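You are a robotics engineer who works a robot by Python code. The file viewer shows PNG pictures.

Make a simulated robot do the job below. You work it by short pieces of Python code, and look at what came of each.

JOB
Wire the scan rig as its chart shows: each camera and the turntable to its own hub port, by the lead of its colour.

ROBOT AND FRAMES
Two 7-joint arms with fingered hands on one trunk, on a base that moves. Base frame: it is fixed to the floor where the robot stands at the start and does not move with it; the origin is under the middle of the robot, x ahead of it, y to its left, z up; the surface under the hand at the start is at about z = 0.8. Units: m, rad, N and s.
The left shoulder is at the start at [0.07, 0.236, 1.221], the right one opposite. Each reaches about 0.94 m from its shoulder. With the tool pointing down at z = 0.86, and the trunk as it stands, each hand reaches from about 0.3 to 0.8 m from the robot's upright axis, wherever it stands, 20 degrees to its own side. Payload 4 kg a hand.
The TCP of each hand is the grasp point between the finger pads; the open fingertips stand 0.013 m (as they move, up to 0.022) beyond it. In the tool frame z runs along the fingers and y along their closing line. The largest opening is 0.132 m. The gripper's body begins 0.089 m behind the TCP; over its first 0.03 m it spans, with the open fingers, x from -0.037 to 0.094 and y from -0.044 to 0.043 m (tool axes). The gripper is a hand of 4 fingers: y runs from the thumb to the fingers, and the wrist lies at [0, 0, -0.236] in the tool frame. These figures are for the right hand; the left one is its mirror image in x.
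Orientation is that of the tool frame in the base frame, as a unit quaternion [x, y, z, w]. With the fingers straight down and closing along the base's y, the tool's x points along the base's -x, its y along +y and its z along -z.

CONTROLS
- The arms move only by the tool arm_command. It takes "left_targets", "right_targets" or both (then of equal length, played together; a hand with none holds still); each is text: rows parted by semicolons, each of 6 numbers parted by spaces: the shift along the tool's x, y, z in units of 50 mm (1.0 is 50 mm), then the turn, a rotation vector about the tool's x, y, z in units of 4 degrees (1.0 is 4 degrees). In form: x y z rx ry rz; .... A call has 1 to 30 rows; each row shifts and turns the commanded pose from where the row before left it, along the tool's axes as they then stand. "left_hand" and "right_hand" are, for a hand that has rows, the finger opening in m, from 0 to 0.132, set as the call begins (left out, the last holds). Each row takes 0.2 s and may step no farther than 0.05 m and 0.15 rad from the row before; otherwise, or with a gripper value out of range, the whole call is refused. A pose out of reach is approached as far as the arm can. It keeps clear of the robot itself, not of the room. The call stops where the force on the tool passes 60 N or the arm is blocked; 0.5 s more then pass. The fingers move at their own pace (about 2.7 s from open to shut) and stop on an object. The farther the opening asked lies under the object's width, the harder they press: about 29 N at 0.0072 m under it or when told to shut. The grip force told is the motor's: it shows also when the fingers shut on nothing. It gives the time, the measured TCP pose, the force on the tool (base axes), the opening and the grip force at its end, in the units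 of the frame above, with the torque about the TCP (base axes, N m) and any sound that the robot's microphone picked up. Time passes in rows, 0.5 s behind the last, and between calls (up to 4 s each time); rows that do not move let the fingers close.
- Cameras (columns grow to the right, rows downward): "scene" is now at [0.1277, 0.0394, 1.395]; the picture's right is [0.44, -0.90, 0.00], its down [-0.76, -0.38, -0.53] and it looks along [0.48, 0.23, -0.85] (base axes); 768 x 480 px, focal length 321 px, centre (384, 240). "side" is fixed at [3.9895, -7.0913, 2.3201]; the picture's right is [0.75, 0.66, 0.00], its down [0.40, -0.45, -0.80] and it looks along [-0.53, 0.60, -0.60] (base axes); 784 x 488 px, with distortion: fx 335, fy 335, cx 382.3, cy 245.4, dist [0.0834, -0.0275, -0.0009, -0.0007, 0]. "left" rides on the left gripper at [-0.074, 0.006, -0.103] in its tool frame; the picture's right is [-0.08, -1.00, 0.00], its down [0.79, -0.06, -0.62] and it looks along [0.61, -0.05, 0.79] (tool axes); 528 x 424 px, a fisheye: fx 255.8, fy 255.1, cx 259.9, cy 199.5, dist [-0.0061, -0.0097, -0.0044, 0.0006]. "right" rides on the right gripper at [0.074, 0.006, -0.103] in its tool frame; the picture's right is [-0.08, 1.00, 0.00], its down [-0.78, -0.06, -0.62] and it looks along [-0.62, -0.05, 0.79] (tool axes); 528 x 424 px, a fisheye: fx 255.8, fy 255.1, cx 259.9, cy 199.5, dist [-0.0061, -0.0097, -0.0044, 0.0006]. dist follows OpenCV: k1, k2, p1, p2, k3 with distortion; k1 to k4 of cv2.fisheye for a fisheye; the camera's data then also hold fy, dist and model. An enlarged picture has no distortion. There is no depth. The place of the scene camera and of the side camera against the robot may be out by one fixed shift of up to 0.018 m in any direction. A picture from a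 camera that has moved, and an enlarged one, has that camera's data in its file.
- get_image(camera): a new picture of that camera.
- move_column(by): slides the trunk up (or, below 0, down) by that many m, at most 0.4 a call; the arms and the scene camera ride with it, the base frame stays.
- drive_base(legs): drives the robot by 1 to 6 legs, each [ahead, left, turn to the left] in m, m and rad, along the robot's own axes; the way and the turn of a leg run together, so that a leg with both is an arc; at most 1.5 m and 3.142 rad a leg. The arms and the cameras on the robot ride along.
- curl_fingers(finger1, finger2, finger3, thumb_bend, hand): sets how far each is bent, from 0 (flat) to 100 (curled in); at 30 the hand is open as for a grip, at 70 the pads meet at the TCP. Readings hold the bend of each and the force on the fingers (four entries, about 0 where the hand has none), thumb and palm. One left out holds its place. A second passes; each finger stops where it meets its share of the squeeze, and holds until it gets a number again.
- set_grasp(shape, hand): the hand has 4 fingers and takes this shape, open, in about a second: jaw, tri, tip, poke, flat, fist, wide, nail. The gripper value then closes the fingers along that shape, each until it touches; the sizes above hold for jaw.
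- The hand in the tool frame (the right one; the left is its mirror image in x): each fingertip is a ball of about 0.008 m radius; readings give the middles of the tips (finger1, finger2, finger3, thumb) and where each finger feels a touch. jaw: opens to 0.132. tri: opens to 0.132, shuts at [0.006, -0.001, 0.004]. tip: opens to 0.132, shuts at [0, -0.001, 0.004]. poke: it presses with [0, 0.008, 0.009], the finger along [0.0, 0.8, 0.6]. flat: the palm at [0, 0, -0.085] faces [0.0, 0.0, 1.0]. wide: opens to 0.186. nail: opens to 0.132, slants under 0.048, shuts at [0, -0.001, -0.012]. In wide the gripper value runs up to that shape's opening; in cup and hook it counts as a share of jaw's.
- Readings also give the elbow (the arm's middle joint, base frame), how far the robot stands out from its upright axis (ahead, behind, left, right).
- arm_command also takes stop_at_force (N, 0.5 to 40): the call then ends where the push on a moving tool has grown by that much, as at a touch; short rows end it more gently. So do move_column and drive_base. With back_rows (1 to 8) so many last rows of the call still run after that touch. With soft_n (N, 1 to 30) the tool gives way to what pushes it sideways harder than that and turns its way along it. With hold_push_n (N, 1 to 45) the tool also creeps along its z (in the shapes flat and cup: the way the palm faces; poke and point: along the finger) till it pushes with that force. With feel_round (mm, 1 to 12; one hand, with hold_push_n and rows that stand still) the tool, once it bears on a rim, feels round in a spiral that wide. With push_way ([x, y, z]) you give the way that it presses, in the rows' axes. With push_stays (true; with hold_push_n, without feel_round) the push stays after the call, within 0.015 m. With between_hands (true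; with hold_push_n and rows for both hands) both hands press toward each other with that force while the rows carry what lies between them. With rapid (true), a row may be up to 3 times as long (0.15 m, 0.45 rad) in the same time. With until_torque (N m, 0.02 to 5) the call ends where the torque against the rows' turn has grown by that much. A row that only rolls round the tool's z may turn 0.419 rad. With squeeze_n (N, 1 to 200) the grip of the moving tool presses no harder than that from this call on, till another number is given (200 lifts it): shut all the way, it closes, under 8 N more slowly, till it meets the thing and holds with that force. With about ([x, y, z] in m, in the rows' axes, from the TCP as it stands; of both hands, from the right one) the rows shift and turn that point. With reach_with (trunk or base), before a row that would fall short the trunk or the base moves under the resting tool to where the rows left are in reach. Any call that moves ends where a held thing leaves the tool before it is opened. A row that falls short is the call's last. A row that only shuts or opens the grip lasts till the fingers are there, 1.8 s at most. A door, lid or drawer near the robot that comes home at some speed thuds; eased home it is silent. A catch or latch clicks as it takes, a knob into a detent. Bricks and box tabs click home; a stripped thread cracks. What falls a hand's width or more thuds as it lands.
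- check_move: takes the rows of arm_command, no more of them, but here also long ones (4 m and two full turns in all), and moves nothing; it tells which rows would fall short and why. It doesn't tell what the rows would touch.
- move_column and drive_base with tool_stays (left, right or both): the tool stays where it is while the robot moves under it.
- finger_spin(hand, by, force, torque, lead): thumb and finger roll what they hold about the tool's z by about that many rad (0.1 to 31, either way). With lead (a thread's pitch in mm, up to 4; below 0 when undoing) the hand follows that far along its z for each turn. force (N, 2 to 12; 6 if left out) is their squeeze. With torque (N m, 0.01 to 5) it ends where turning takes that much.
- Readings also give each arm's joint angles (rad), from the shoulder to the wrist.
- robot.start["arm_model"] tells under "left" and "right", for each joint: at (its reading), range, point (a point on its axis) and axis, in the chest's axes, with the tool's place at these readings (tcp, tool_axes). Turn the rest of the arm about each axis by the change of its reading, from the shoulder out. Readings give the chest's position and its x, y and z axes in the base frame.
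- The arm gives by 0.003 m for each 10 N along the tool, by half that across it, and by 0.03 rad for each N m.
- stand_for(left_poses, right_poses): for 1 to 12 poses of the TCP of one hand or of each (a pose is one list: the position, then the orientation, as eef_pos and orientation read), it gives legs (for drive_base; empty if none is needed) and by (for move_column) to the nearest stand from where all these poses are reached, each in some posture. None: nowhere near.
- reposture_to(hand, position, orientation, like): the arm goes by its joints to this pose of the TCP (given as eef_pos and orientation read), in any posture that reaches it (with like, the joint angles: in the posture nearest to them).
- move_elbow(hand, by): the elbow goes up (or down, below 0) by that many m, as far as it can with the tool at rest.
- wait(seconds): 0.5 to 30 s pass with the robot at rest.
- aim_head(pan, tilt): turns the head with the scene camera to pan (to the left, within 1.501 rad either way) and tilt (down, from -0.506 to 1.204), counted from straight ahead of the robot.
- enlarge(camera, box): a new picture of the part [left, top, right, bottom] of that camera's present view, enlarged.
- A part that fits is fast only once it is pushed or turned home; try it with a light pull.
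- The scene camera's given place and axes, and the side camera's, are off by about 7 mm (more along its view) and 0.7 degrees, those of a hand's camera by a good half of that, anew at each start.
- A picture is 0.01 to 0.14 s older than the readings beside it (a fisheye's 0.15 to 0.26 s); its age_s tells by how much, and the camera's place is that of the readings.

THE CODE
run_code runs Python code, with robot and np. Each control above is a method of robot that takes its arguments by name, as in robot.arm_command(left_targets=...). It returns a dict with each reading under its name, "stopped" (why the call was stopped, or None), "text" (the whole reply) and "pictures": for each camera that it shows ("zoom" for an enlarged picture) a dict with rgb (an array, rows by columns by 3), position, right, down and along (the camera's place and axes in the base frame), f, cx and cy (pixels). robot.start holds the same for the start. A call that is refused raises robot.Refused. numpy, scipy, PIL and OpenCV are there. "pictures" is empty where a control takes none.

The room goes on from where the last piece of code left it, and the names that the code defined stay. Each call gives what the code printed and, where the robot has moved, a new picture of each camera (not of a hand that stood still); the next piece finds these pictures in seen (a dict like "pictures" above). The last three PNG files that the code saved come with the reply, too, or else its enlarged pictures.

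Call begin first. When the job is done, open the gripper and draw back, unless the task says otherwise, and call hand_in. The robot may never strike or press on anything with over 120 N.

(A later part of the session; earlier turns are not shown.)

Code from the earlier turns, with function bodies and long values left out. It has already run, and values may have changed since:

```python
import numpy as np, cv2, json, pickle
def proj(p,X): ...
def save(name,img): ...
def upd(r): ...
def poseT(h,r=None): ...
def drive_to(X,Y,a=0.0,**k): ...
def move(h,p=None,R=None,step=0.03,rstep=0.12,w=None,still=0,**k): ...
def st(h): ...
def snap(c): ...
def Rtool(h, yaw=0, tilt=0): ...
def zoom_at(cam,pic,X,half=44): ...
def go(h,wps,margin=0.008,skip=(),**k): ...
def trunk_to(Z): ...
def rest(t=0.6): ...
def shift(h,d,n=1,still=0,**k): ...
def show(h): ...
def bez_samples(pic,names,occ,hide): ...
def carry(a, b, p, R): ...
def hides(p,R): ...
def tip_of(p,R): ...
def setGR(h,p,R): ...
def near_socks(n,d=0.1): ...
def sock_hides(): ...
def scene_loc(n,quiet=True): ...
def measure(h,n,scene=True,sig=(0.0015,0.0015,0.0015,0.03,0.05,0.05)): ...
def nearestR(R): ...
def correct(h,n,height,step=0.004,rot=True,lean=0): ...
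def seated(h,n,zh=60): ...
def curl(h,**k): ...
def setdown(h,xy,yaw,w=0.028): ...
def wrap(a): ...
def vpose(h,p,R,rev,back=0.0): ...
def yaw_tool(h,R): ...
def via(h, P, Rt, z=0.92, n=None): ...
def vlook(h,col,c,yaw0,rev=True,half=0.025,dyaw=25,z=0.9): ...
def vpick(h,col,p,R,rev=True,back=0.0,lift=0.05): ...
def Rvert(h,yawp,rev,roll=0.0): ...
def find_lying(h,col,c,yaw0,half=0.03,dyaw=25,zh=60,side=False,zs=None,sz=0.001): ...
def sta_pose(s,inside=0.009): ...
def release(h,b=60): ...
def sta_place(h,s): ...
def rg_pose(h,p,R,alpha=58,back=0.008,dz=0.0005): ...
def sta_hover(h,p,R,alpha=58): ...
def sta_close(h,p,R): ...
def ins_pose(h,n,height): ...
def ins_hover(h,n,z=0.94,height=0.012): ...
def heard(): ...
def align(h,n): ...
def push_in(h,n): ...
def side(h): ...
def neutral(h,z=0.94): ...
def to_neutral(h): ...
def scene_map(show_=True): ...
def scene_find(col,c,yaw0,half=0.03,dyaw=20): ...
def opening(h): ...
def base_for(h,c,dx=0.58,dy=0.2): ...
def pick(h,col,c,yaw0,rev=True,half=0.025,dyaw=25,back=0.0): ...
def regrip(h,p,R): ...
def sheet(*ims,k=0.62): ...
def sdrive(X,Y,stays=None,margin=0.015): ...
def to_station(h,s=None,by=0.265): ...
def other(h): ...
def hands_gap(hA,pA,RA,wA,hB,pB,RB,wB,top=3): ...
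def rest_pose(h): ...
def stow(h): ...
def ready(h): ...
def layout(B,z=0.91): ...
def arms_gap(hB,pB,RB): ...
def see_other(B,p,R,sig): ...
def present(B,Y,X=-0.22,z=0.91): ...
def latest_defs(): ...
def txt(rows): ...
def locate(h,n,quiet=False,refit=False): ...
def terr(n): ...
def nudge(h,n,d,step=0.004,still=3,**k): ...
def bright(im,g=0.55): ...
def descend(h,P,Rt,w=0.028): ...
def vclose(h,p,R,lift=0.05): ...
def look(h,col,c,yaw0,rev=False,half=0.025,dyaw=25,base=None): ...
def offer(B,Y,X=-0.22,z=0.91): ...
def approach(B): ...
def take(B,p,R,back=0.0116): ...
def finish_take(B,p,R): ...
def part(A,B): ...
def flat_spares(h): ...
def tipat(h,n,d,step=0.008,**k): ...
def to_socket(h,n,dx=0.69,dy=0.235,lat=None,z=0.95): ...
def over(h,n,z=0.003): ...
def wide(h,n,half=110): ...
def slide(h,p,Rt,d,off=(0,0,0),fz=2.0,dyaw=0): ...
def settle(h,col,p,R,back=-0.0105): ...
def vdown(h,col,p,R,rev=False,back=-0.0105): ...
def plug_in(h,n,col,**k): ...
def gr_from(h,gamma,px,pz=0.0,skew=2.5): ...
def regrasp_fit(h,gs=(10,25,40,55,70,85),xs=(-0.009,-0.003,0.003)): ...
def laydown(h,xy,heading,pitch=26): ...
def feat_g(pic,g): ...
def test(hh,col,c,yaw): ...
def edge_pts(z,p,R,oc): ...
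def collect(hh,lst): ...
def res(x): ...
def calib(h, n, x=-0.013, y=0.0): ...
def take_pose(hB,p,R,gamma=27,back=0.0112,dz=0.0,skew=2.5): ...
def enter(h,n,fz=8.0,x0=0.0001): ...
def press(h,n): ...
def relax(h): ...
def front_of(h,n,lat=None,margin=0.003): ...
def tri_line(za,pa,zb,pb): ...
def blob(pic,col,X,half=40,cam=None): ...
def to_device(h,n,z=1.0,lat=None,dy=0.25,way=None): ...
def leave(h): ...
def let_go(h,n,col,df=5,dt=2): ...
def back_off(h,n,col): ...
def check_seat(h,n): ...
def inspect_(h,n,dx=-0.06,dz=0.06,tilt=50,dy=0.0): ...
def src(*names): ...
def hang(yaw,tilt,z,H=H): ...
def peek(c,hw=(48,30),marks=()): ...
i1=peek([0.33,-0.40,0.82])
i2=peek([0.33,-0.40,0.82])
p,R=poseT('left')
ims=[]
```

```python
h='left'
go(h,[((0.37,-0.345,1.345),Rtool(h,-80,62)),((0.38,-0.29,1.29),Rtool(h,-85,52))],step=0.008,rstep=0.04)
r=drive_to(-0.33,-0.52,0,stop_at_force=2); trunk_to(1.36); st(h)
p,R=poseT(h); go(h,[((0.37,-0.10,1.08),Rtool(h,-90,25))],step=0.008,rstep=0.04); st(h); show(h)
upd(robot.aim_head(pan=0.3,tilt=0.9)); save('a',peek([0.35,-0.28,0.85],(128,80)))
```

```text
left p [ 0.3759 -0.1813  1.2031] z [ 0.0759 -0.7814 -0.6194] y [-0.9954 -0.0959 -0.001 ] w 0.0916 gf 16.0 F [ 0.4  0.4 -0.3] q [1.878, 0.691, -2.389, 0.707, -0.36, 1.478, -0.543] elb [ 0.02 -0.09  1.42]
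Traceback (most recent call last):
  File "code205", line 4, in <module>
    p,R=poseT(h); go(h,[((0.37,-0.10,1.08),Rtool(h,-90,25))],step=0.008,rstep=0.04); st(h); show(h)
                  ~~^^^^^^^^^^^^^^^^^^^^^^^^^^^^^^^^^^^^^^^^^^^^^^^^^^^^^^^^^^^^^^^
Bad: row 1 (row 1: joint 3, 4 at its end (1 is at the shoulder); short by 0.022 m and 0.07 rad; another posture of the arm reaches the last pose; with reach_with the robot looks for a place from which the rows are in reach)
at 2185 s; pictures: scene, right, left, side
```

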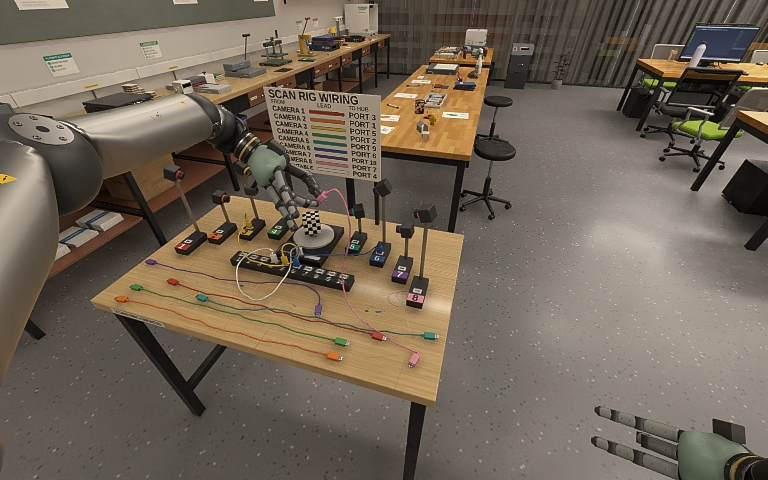

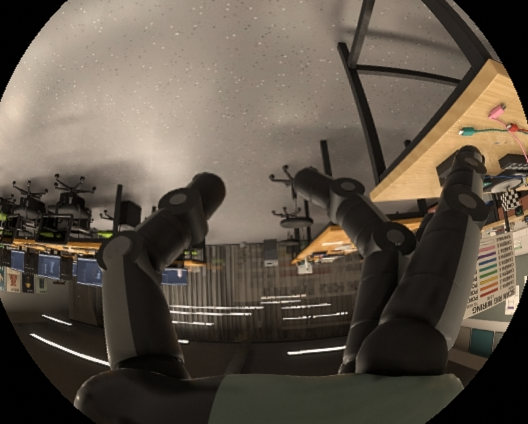

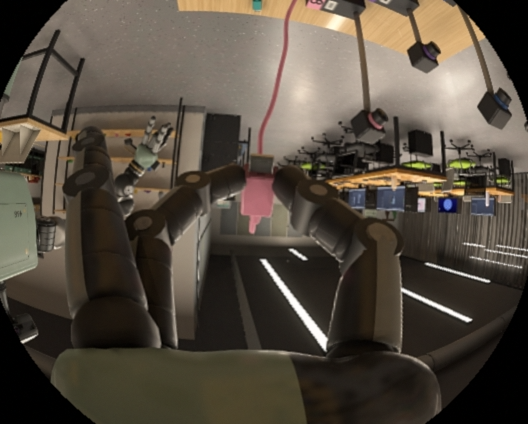

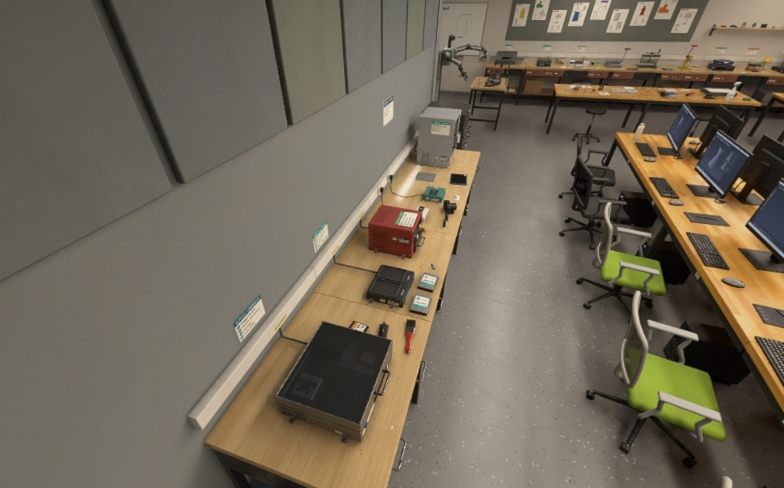

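```python
sdrive(-0.26,-0.22,stays='left'); st(h); upd(robot.aim_head(pan=0.0,tilt=0.9))
go(h,[((0.36,-0.09,1.06),Rtool(h,-92,25))],step=0.008,rstep=0.04); st(h); show(h)
sdrive(-0.22,-0.08,stays='left'); st(h); st('right')
```

```text
left p [ 0.3761 -0.1845  1.2027] z [ 0.0749 -0.7805 -0.6207] y [-0.9954 -0.0955 -0.0001] w 0.0916 gf 15.3 F [-0.2 -0.6  0.8] q [1.916, 0.693, -2.011, 1.555, -0.436, 0.658, -0.192] elb [0.09 0.21 1.44]
left p [ 0.3596 -0.0894  1.0591] z [-0.0116 -0.4215 -0.9067] y [-0.9993  0.0363 -0.0041] w 0.0916 gf 15.9 F [-0.8 -0.  -0.4] q [1.913, 0.56, -2.215, 1.468, -0.747, 0.585, -0.539] elb [0.11 0.17 1.44]
left fingers w 0.0916 bend [16.0, 68.0, 0.0, 65.0] ff [0.1, 15.6, 0.1, 0.0, 15.6, 0.0] tips [[-0.0236, 0.0867, 0.0005], [-0.0004, 0.0121, 0.0052], [0.0233, 0.1033, -0.0135], [-0.0001, -0.0167, 0.0027]]
left p [ 0.3617 -0.093   1.0577] z [-0.0153 -0.4171 -0.9087] y [-0.9992  0.0398 -0.0014] w 0.0916 gf 15.6 F [0.6 0.4 0.4] q [1.843, 0.349, -2.059, 1.539, -0.752, 0.415, -0.283] elb [0.18 0.25 1.44]
right p [ 0.2769 -0.4222  0.986 ] z [ 0.5744  0.0015 -0.8186] y [0.0018 1.     0.0031] w 0.1188 gf 0.1 F [ 0.2 -0.3  0.5] q [1.761, 1.37, -2.224, 2.258, -0.654, -0.667, 0.583] elb [-0.06 -0.65  1.36]
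at 2203 s; pictures: scene, right, left, side
```

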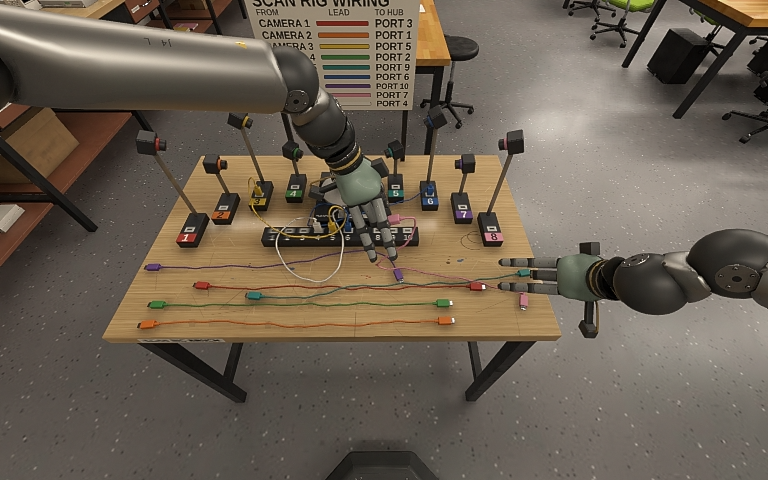

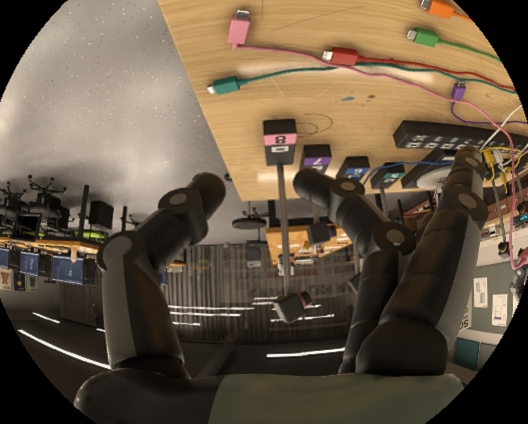

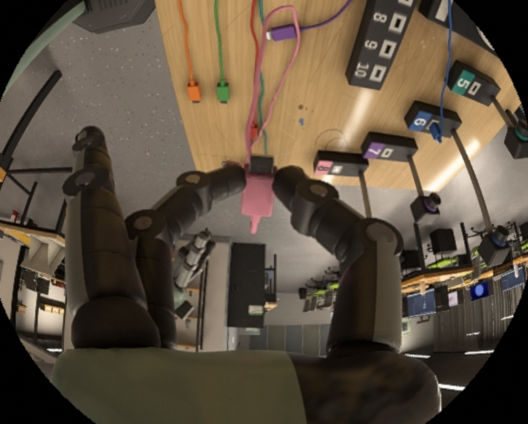

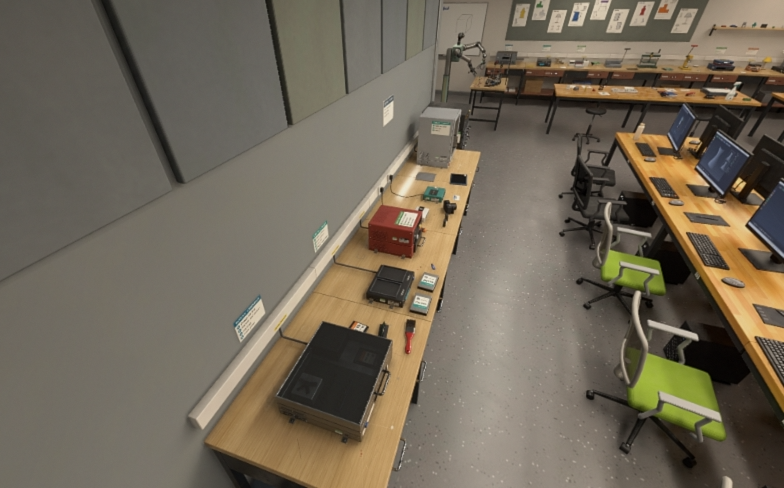

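```python
flat_spares('left')
im0=offer('right',0.05,z=0.92); p,R,im=approach('right'); sheet(im0,im,k=0.9)
```

```text
inhand: pinch in plug [10.9  1.   4. ] gamma 93.8 change [ 1.  -0.1 -0.7] [ 1.3 -4.   0.5] inl 0.76 score 0.65
[(('finger', 'thumb'), 0.0044), (('thumb', 'finger'), 0.0071), (('thumb', 'thumb'), 0.0222), (('palm', 'cam'), 0.0255)]
seen: off [-1.3  0.1  2. ] [-2.  -2.   0.5] score 0.96
at 2220 s; pictures: scene, right, left, side, a.png
```

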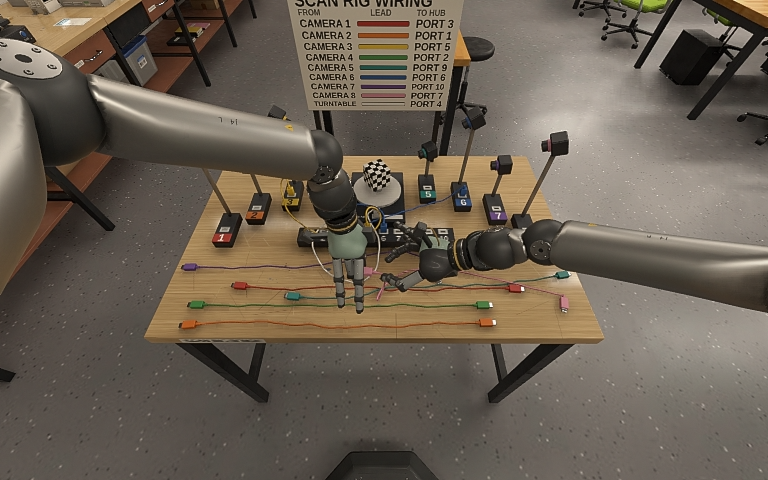

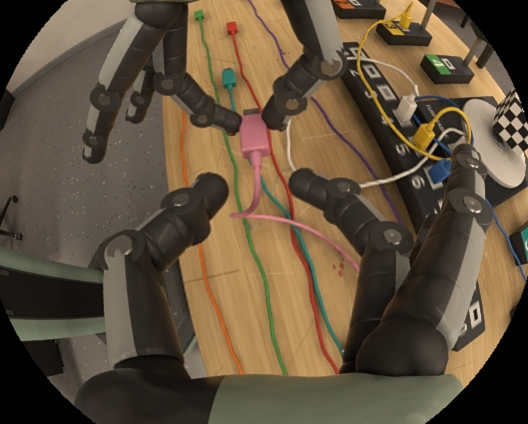

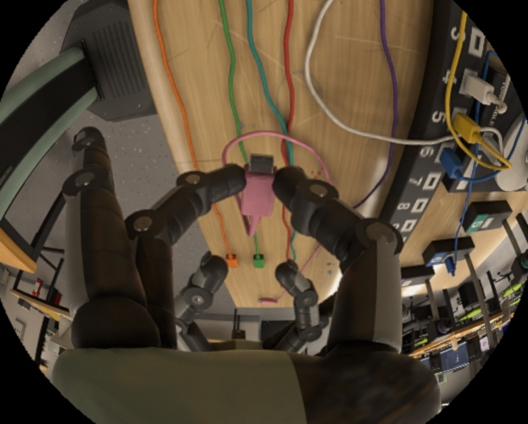

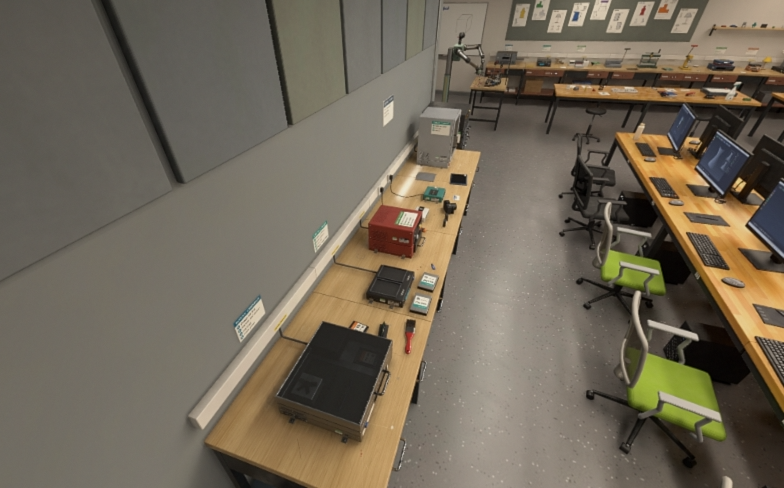

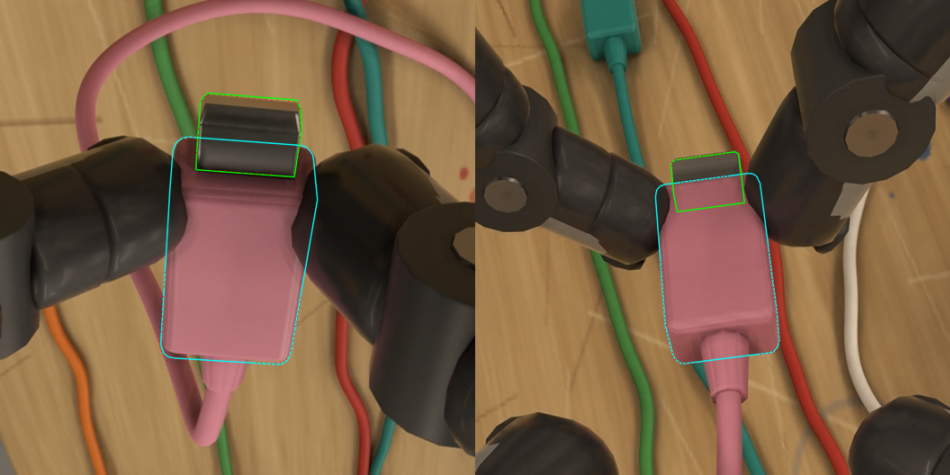

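```python
im=take('right',p,R,back=0.0110); save('a',im)
```

```text
seen: off [ 0.7 -1.  -1.2] [-0.5 -0.1 -0.1] score 0.97
seen: off [ 1.1 -1.7  0.2] [-0.2 -0.1 -0.1] score 0.96
seen: off [ 0.4  2.3 -0.2] [ 0.  -0.1  0.2] score 0.97
tips in plug [[-10.2, -23.3, -0.6], [-10.4, 23.9, 0.3]]
B [0.0, 4.5, 0.0, 0.1, 4.7, 0.0] A [0.0, 15.3, 0.1, 0.0, 15.6, 0.0] [-0.2  0.1  0.2]
seen: off [ 0.  -0.1 -0.1] [0.1 0.3 0.1] score 0.96
B [0.0, 11.9, 0.0, 0.1, 12.5, 0.0] tips in plug [[-10.9, -11.1, -0.6], [-10.1, 18.1, -0.2]]
inhand: pinch in plug [-8.8 -0.4 -1. ] gamma 26.1 change [-0.9 -0.5  0.4] [0.6 0.1 0.4] inl 0.99 score 0.95
ff [0.0, 22.7, 0.0, 0.0, 22.7, 0.0]
at 2244 s; pictures: scene, right, left, side, a.png
```

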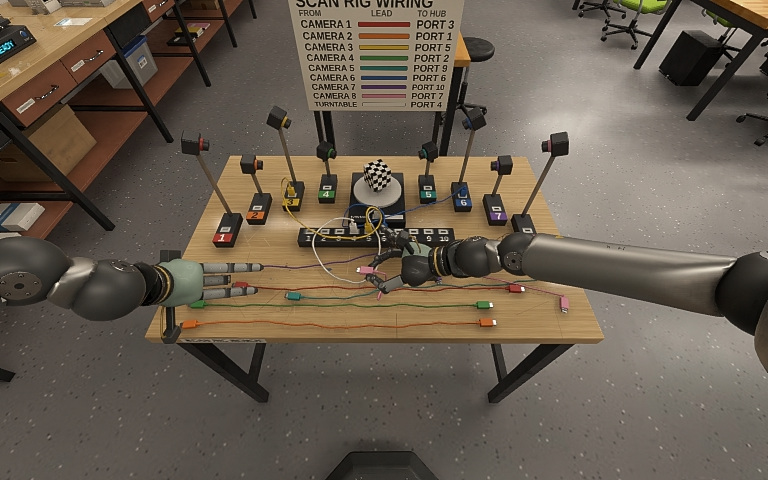

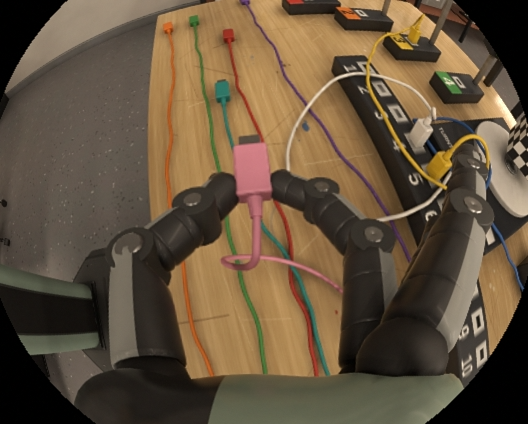

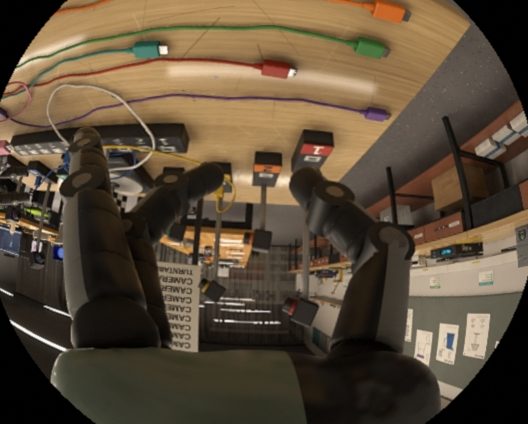

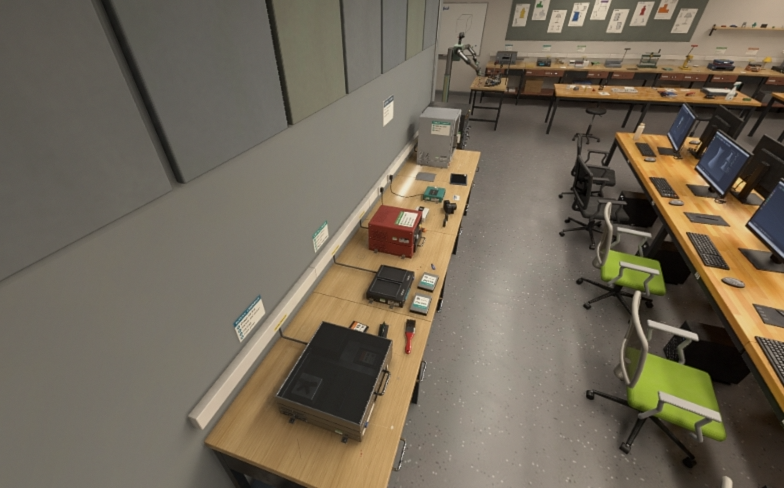

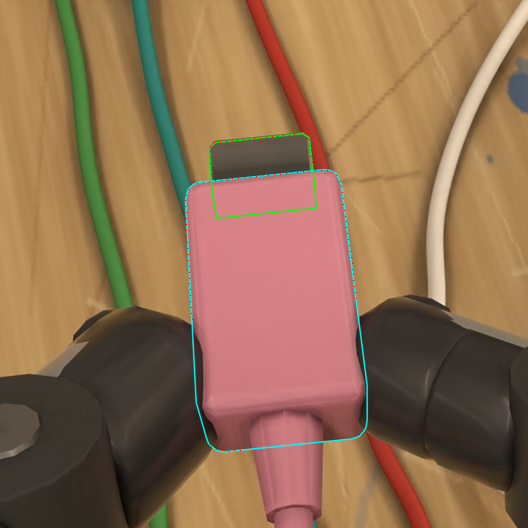

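```python
h='right'; n='c8'
im=to_device(h,n,lat=0.0); sheet(im,wide(h,n),k=0.9)
```

```text
clear at seat [(0.0136, 'stand8', 'thumb'), (0.0394, 'pole8', 'thumb'), (0.0436, 'table', 'thumb')]
tip err [-18.4   1.5   9.1] turn [ 0.1 -0.  -0.3] plug inl 1.00 sock inl 1.00 F [-0.  -0.3 -0.5]
at 2264 s; pictures: scene, right, left, side, a.png
```

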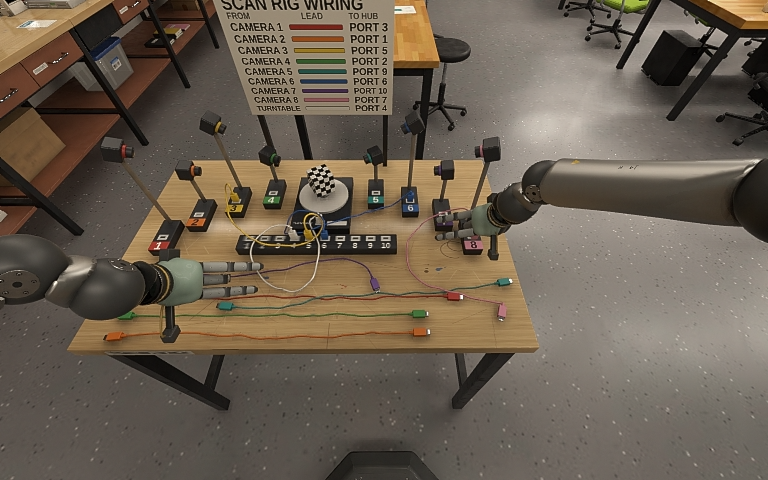

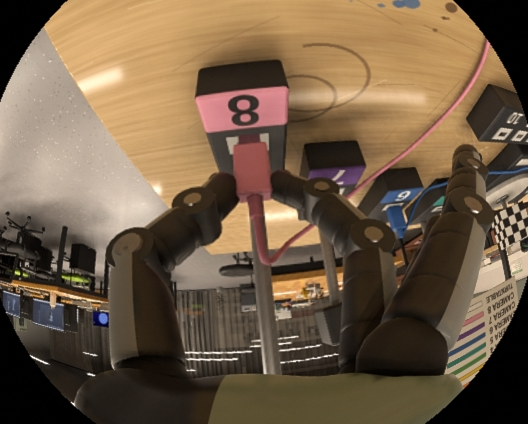

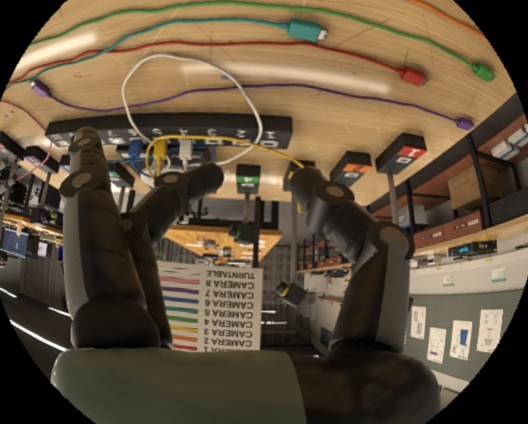

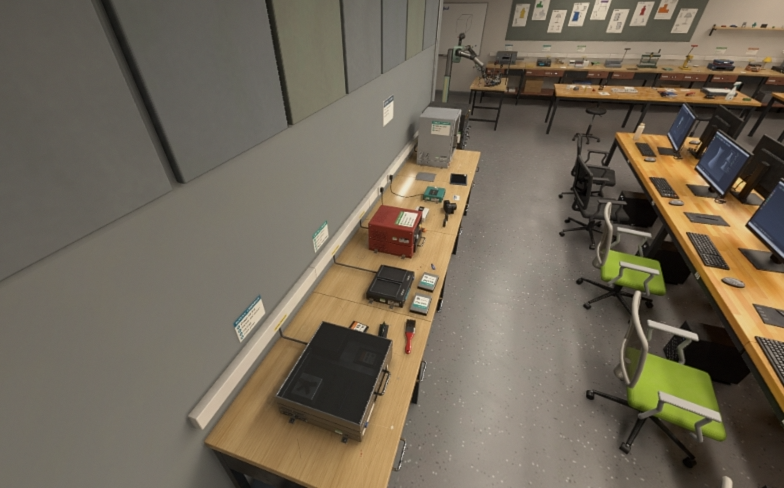

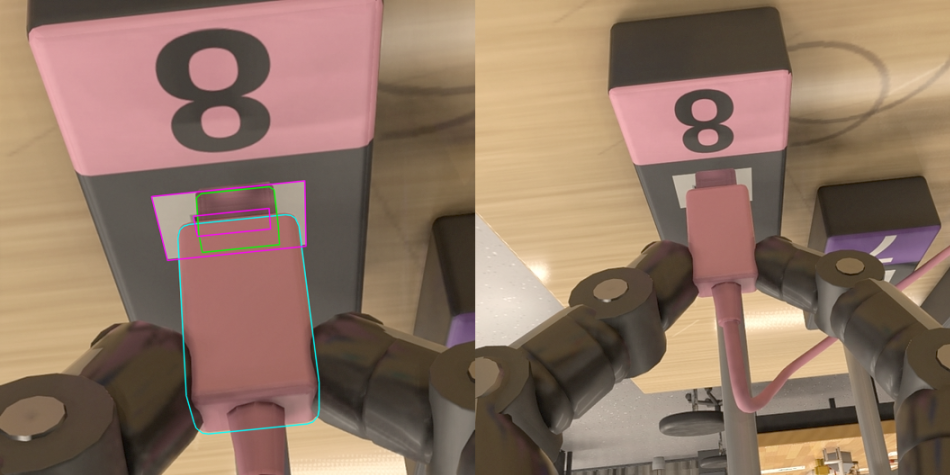

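```python
calib(h,n); over(h,n); plug_in(h,n,'pink')
```

```text
touch [-0.1, -0.6, -0.4, 0.2, 1.8, 4.4] tip [-12.6   0.7   0.3] -> along ray 1.3 mm
tip err [-11.6   0.5   1.8] turn [ 0.  -0.1 -0.5] plug inl 0.96 sock inl 1.00 F [-0.3 -0.1 -0.3]
tip err [-0.6  0.6  7.2] turn [ 0.   0.  -0.4] plug inl 0.69 sock inl 0.88 F [-0.   0.3 -0.5]
tip err [ 0.8 -0.5  2.9] turn [ 0.  -0.  -0.4] plug inl 0.68 sock inl 0.88 F [-0.3 -0.1 -0.1]
tip err [-0.   0.   0.9] turn [ 0.   0.  -0.5] plug inl 0.69 sock inl 0.97 F [ 0.5 -0.  -0.3]
[-0.2, 0.9, 2.1, 3.4, 3.7, 3.3, 5.0, 5.8, 6.7, 7.5]
tip err [-0.4 -0.2 -3.8] turn [-0.2  1.9 -0.3] plug inl 0.97 sock inl 0.97 F [ 0.  -0.3  7.8]
  > heard: snap
[6.6, 7.5, 7.9, 8.1, 'snap', 9.1, 9.7, 11.5, 13.2, 13.8, 15.0] F [-2.8 -0.7 15. ]
tip err [-0.6 -0.1 -8.9] turn [-0.3  2.3 -0.7] plug inl 0.86 sock inl 0.94 F [-3.5 -0.5 15.1]
relaxed [-0.4  0.8  0.1]
released ff [0.0, 0.0, 0.0, 0.0, 0.0, 0.1] open 0.0248 F [0.4 0.4 0.2]
[-0.4  0.4  1.2] [-0.1 -0.4  0.6]
seated c8 gap mm 0.25 inl 1.00 0.94
at 2307 s; pictures: scene, right, side, a.png
```

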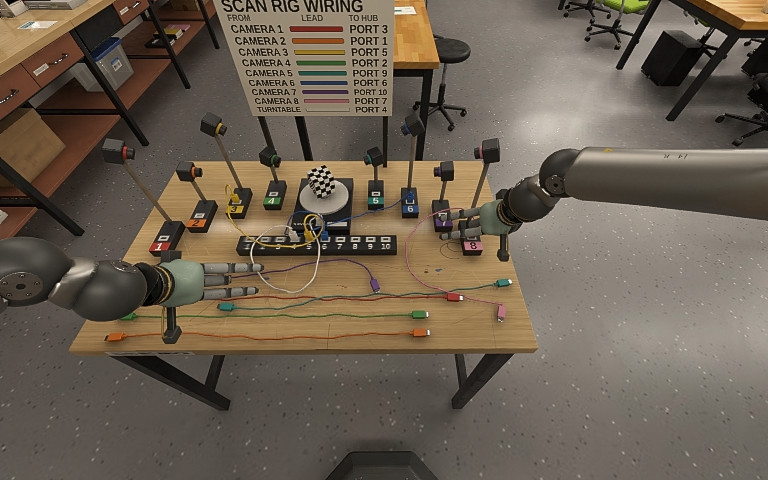

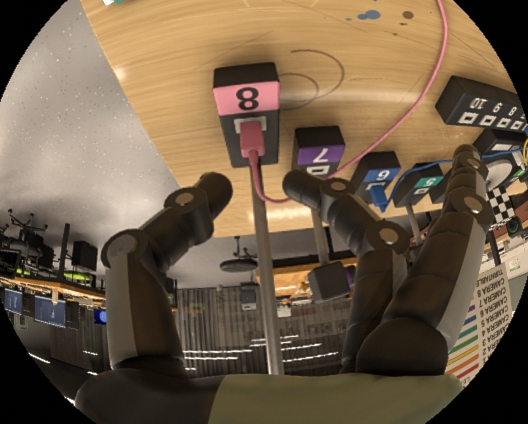

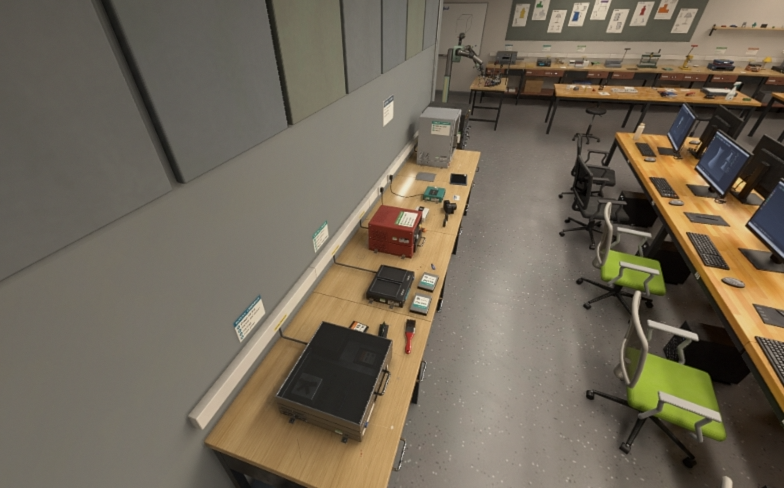

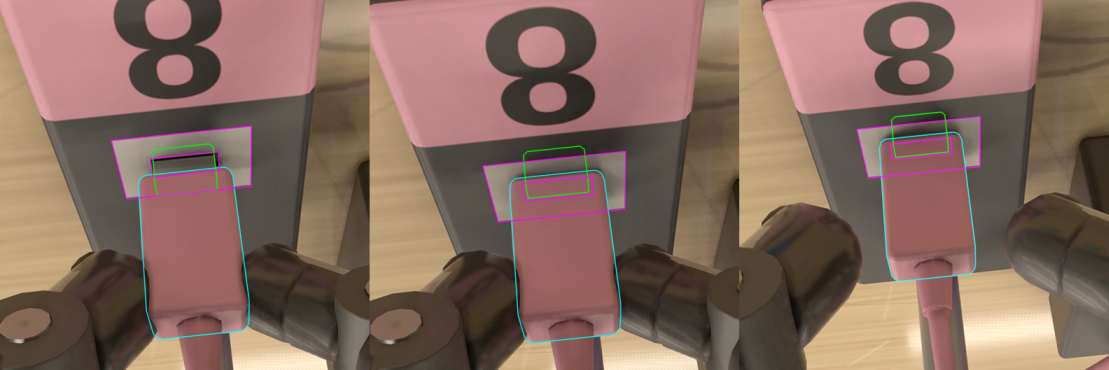

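```python
leave('right')
p,R,im=look('right','pink',(0.305,-0.432),165,half=0.03,base=(-0.26,-0.25)); save('a',im)
```

```text
pink p [ 0.3084 -0.436   0.8065] yaw 159.2 inl 0.89 score 0.82
at 2320 s; pictures: scene, right, left, side, a.png
```

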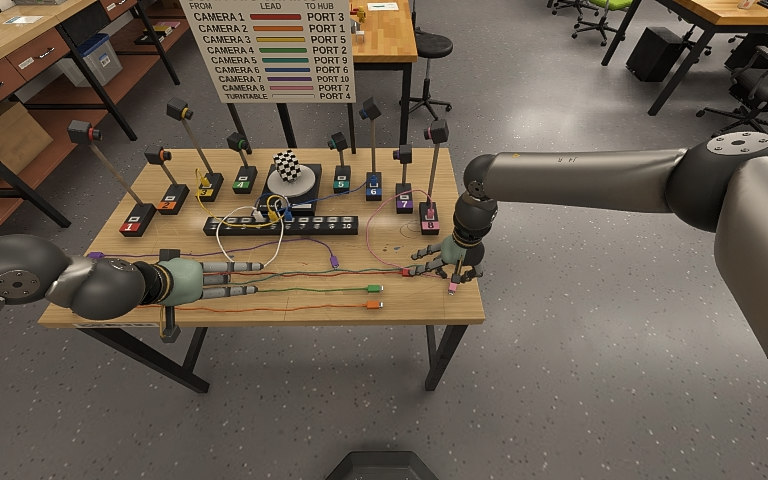

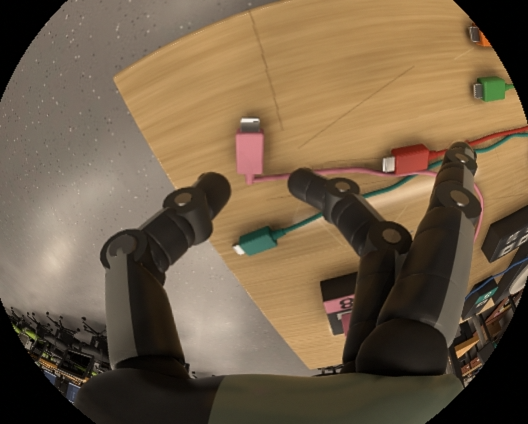

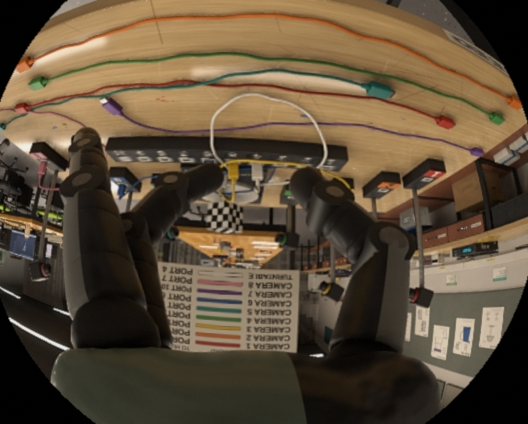

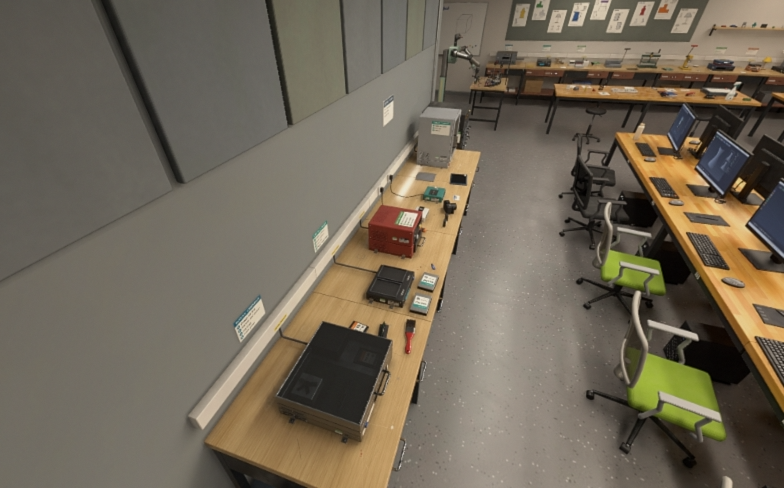

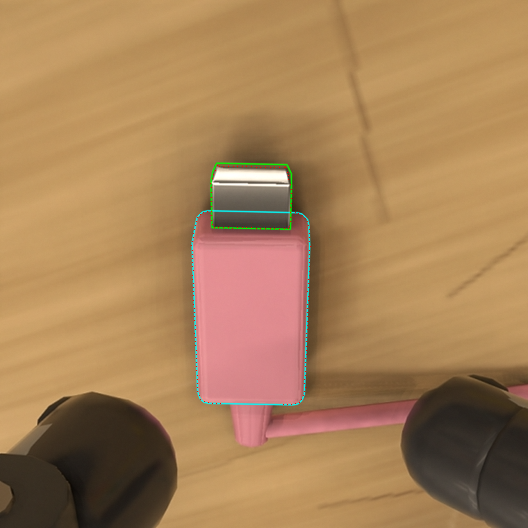

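```python
A='right'; col='pink'
p,R,im1=vdown(A,col,p,R,back=-0.0108); im2=vclose(A,p,R); sheet(im1,im2,k=0.9)
```

```text
pink p [ 0.3073 -0.4358  0.8055] yaw 159.2 inl 0.95 score 0.89
pink p [ 0.3089 -0.4358  0.8075] yaw 159.2 inl 0.98 score 0.91
pink p [ 0.3081 -0.4355  0.8062] yaw 159.3 inl 0.99 score 0.92
down: heights [ 9.6 12.8] ff [0.1, 2.9, 0.0, 0.1, 4.2, 0.0] F [-0.8 -0.2  6.6] tips in plug [[10.5, -20.9, 2.6], [11.4, 22.9, 6.4]]
inhand: pinch in plug [10.4  0.3  2.9] gamma 90.0 change [-0.1  2.1  0.1] [ 1.3 -0.3  1.5] inl 0.97 score 0.87
inhand: pinch in plug [10.7  0.7  3.5] gamma 90.1 change [-0.4 -0.3 -0.6] [ 1.6 -0.1 -0.2] inl 0.96 score 0.84
ff [0.0, 15.2, 0.1, 0.1, 15.2, 0.0] open 0.0129 F [ 0.2 -0.3  0. ]
at 2339 s; pictures: scene, right, side, a.png
```

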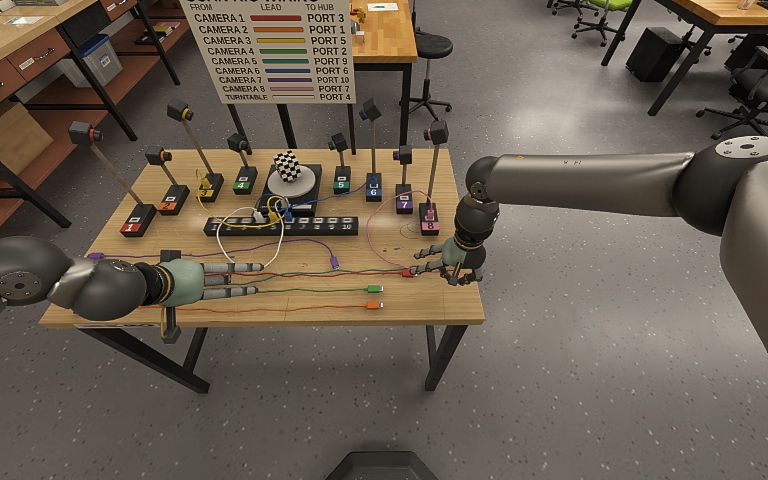

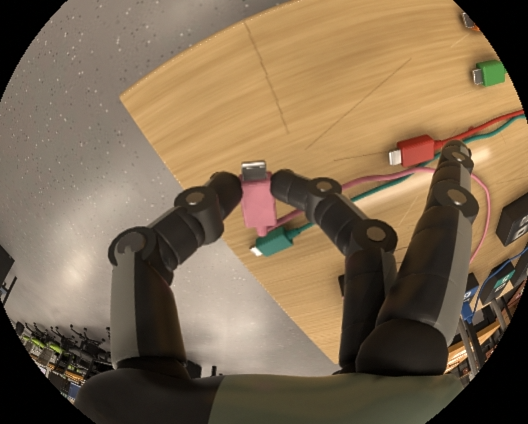

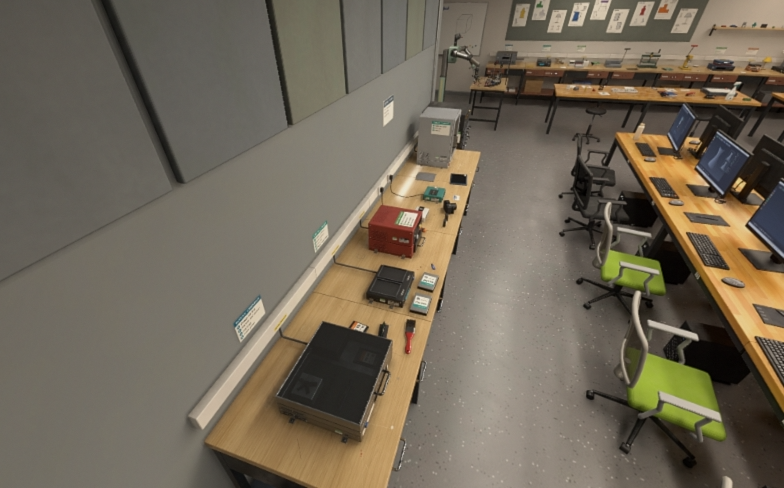

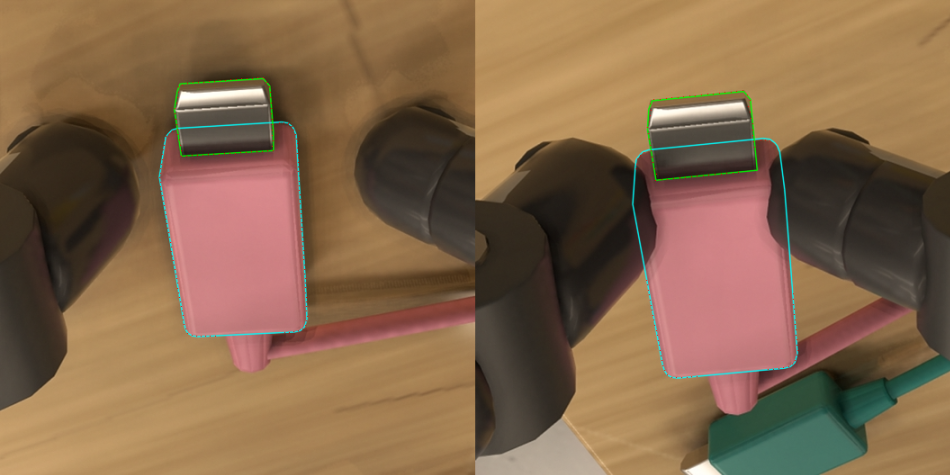

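```python
pa,Ra=poseT(A); go(A,[(np.r_[pa[:2],0.92],Ra)])
im0=offer('left',-0.10,z=0.92); p,R,im=approach('left'); sheet(im0,im,k=0.9)
```

```text
inhand: pinch in plug [10.7  0.7  3.5] gamma 90.2 change [0. 0. 0.] [ 0.3 -0.  -0.1] inl 0.94 score 0.83
[(('finger', 'thumb'), 0.0043), (('thumb', 'finger'), 0.0061), (('palm', 'cam'), 0.0175), (('thumb', 'thumb'), 0.0239)]
seen: off [-0.7  3.1 -0.8] [ 0.1 -0.1 -0. ] score 0.89
at 2357 s; pictures: scene, right, left, side, a.png
```

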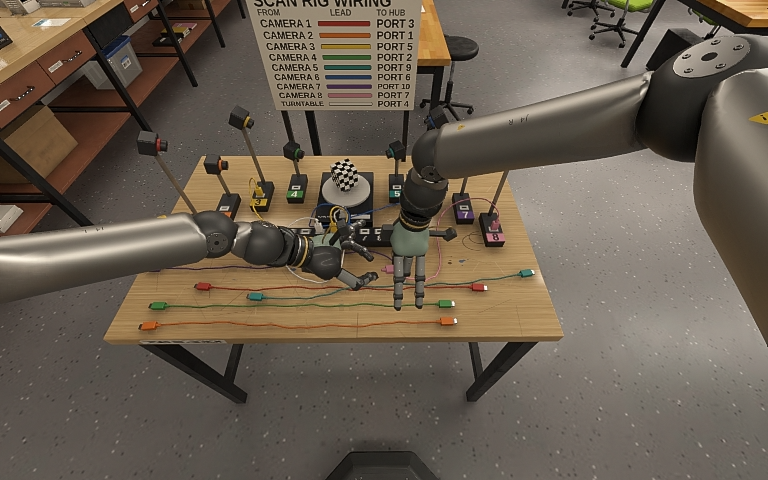

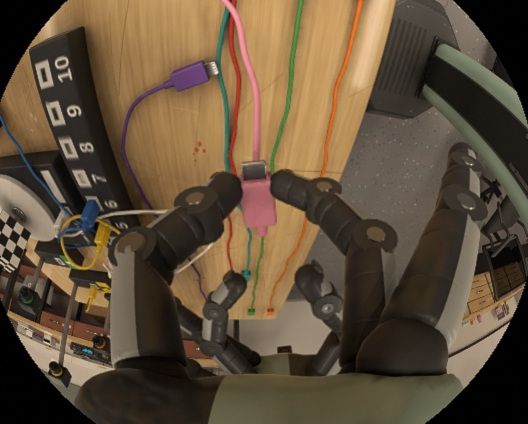

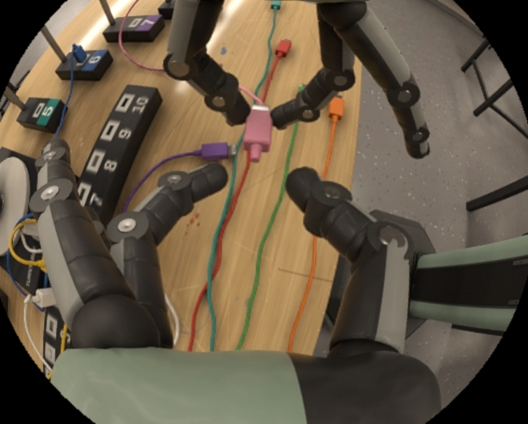

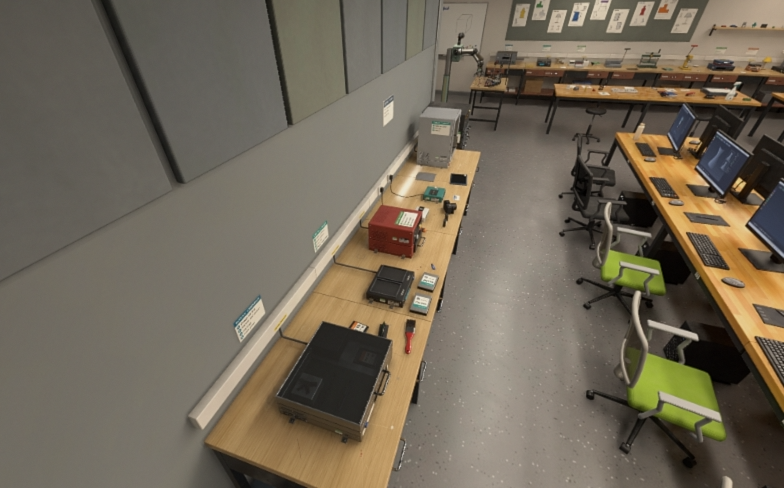

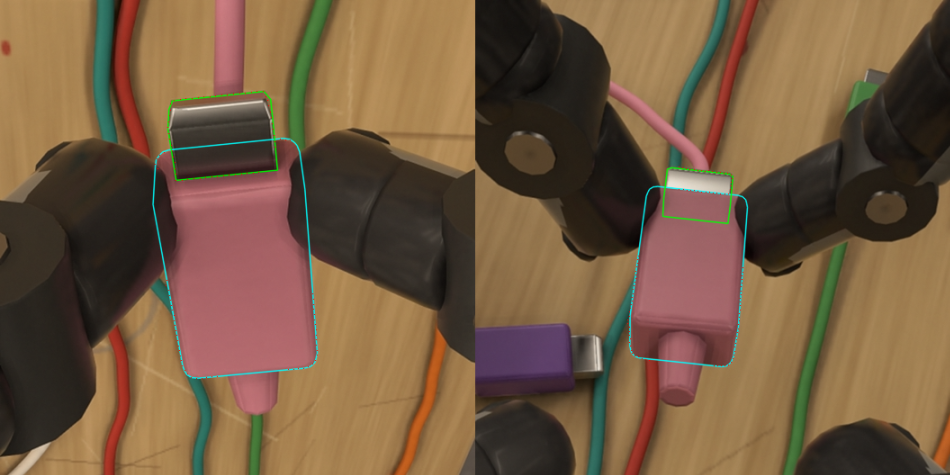

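```python
im=take('left',p,R,back=0.0110); save('a',im)
```

```text
seen: off [-0.5  0.3  0.1] [-0.1  0.2  0.4] score 0.90
seen: off [ 1.2 -0.3  0.8] [ 0.1 -0.2  0.1] score 0.90
seen: off [ 0.5 -1.6 -1. ] [ 0.   0.1 -0. ] score 0.87
seen: off [-0.9  0.1 -0.5] [-0.1 -0.4 -0. ] score 0.86
tips in plug [[-10.1, 22.7, -0.4], [-9.3, -23.9, 0.2]]
B [0.0, 4.9, 0.0, 0.1, 4.7, 0.1] A [0.0, 15.5, 0.0, 0.0, 15.1, 0.0] [ 0.   0.1 -0. ]
seen: off [-0.2 -0.1  0.2] [ 0.3 -0.   0.2] score 0.78
B [0.1, 12.4, 0.0, 0.1, 12.1, 0.1] tips in plug [[-9.2, 13.8, -0.1], [-9.4, -16.4, 1.3]]
inhand: pinch in plug [-7.4  0.1 -0.9] gamma 26.3 change [-1.4  1.7  0.2] [-1.   1.2 -0.9] inl 0.93 score 0.84
ff [0.0, 21.8, 0.1, 0.0, 21.9, 0.0]
at 2380 s; pictures: scene, right, left, side, a.png
```

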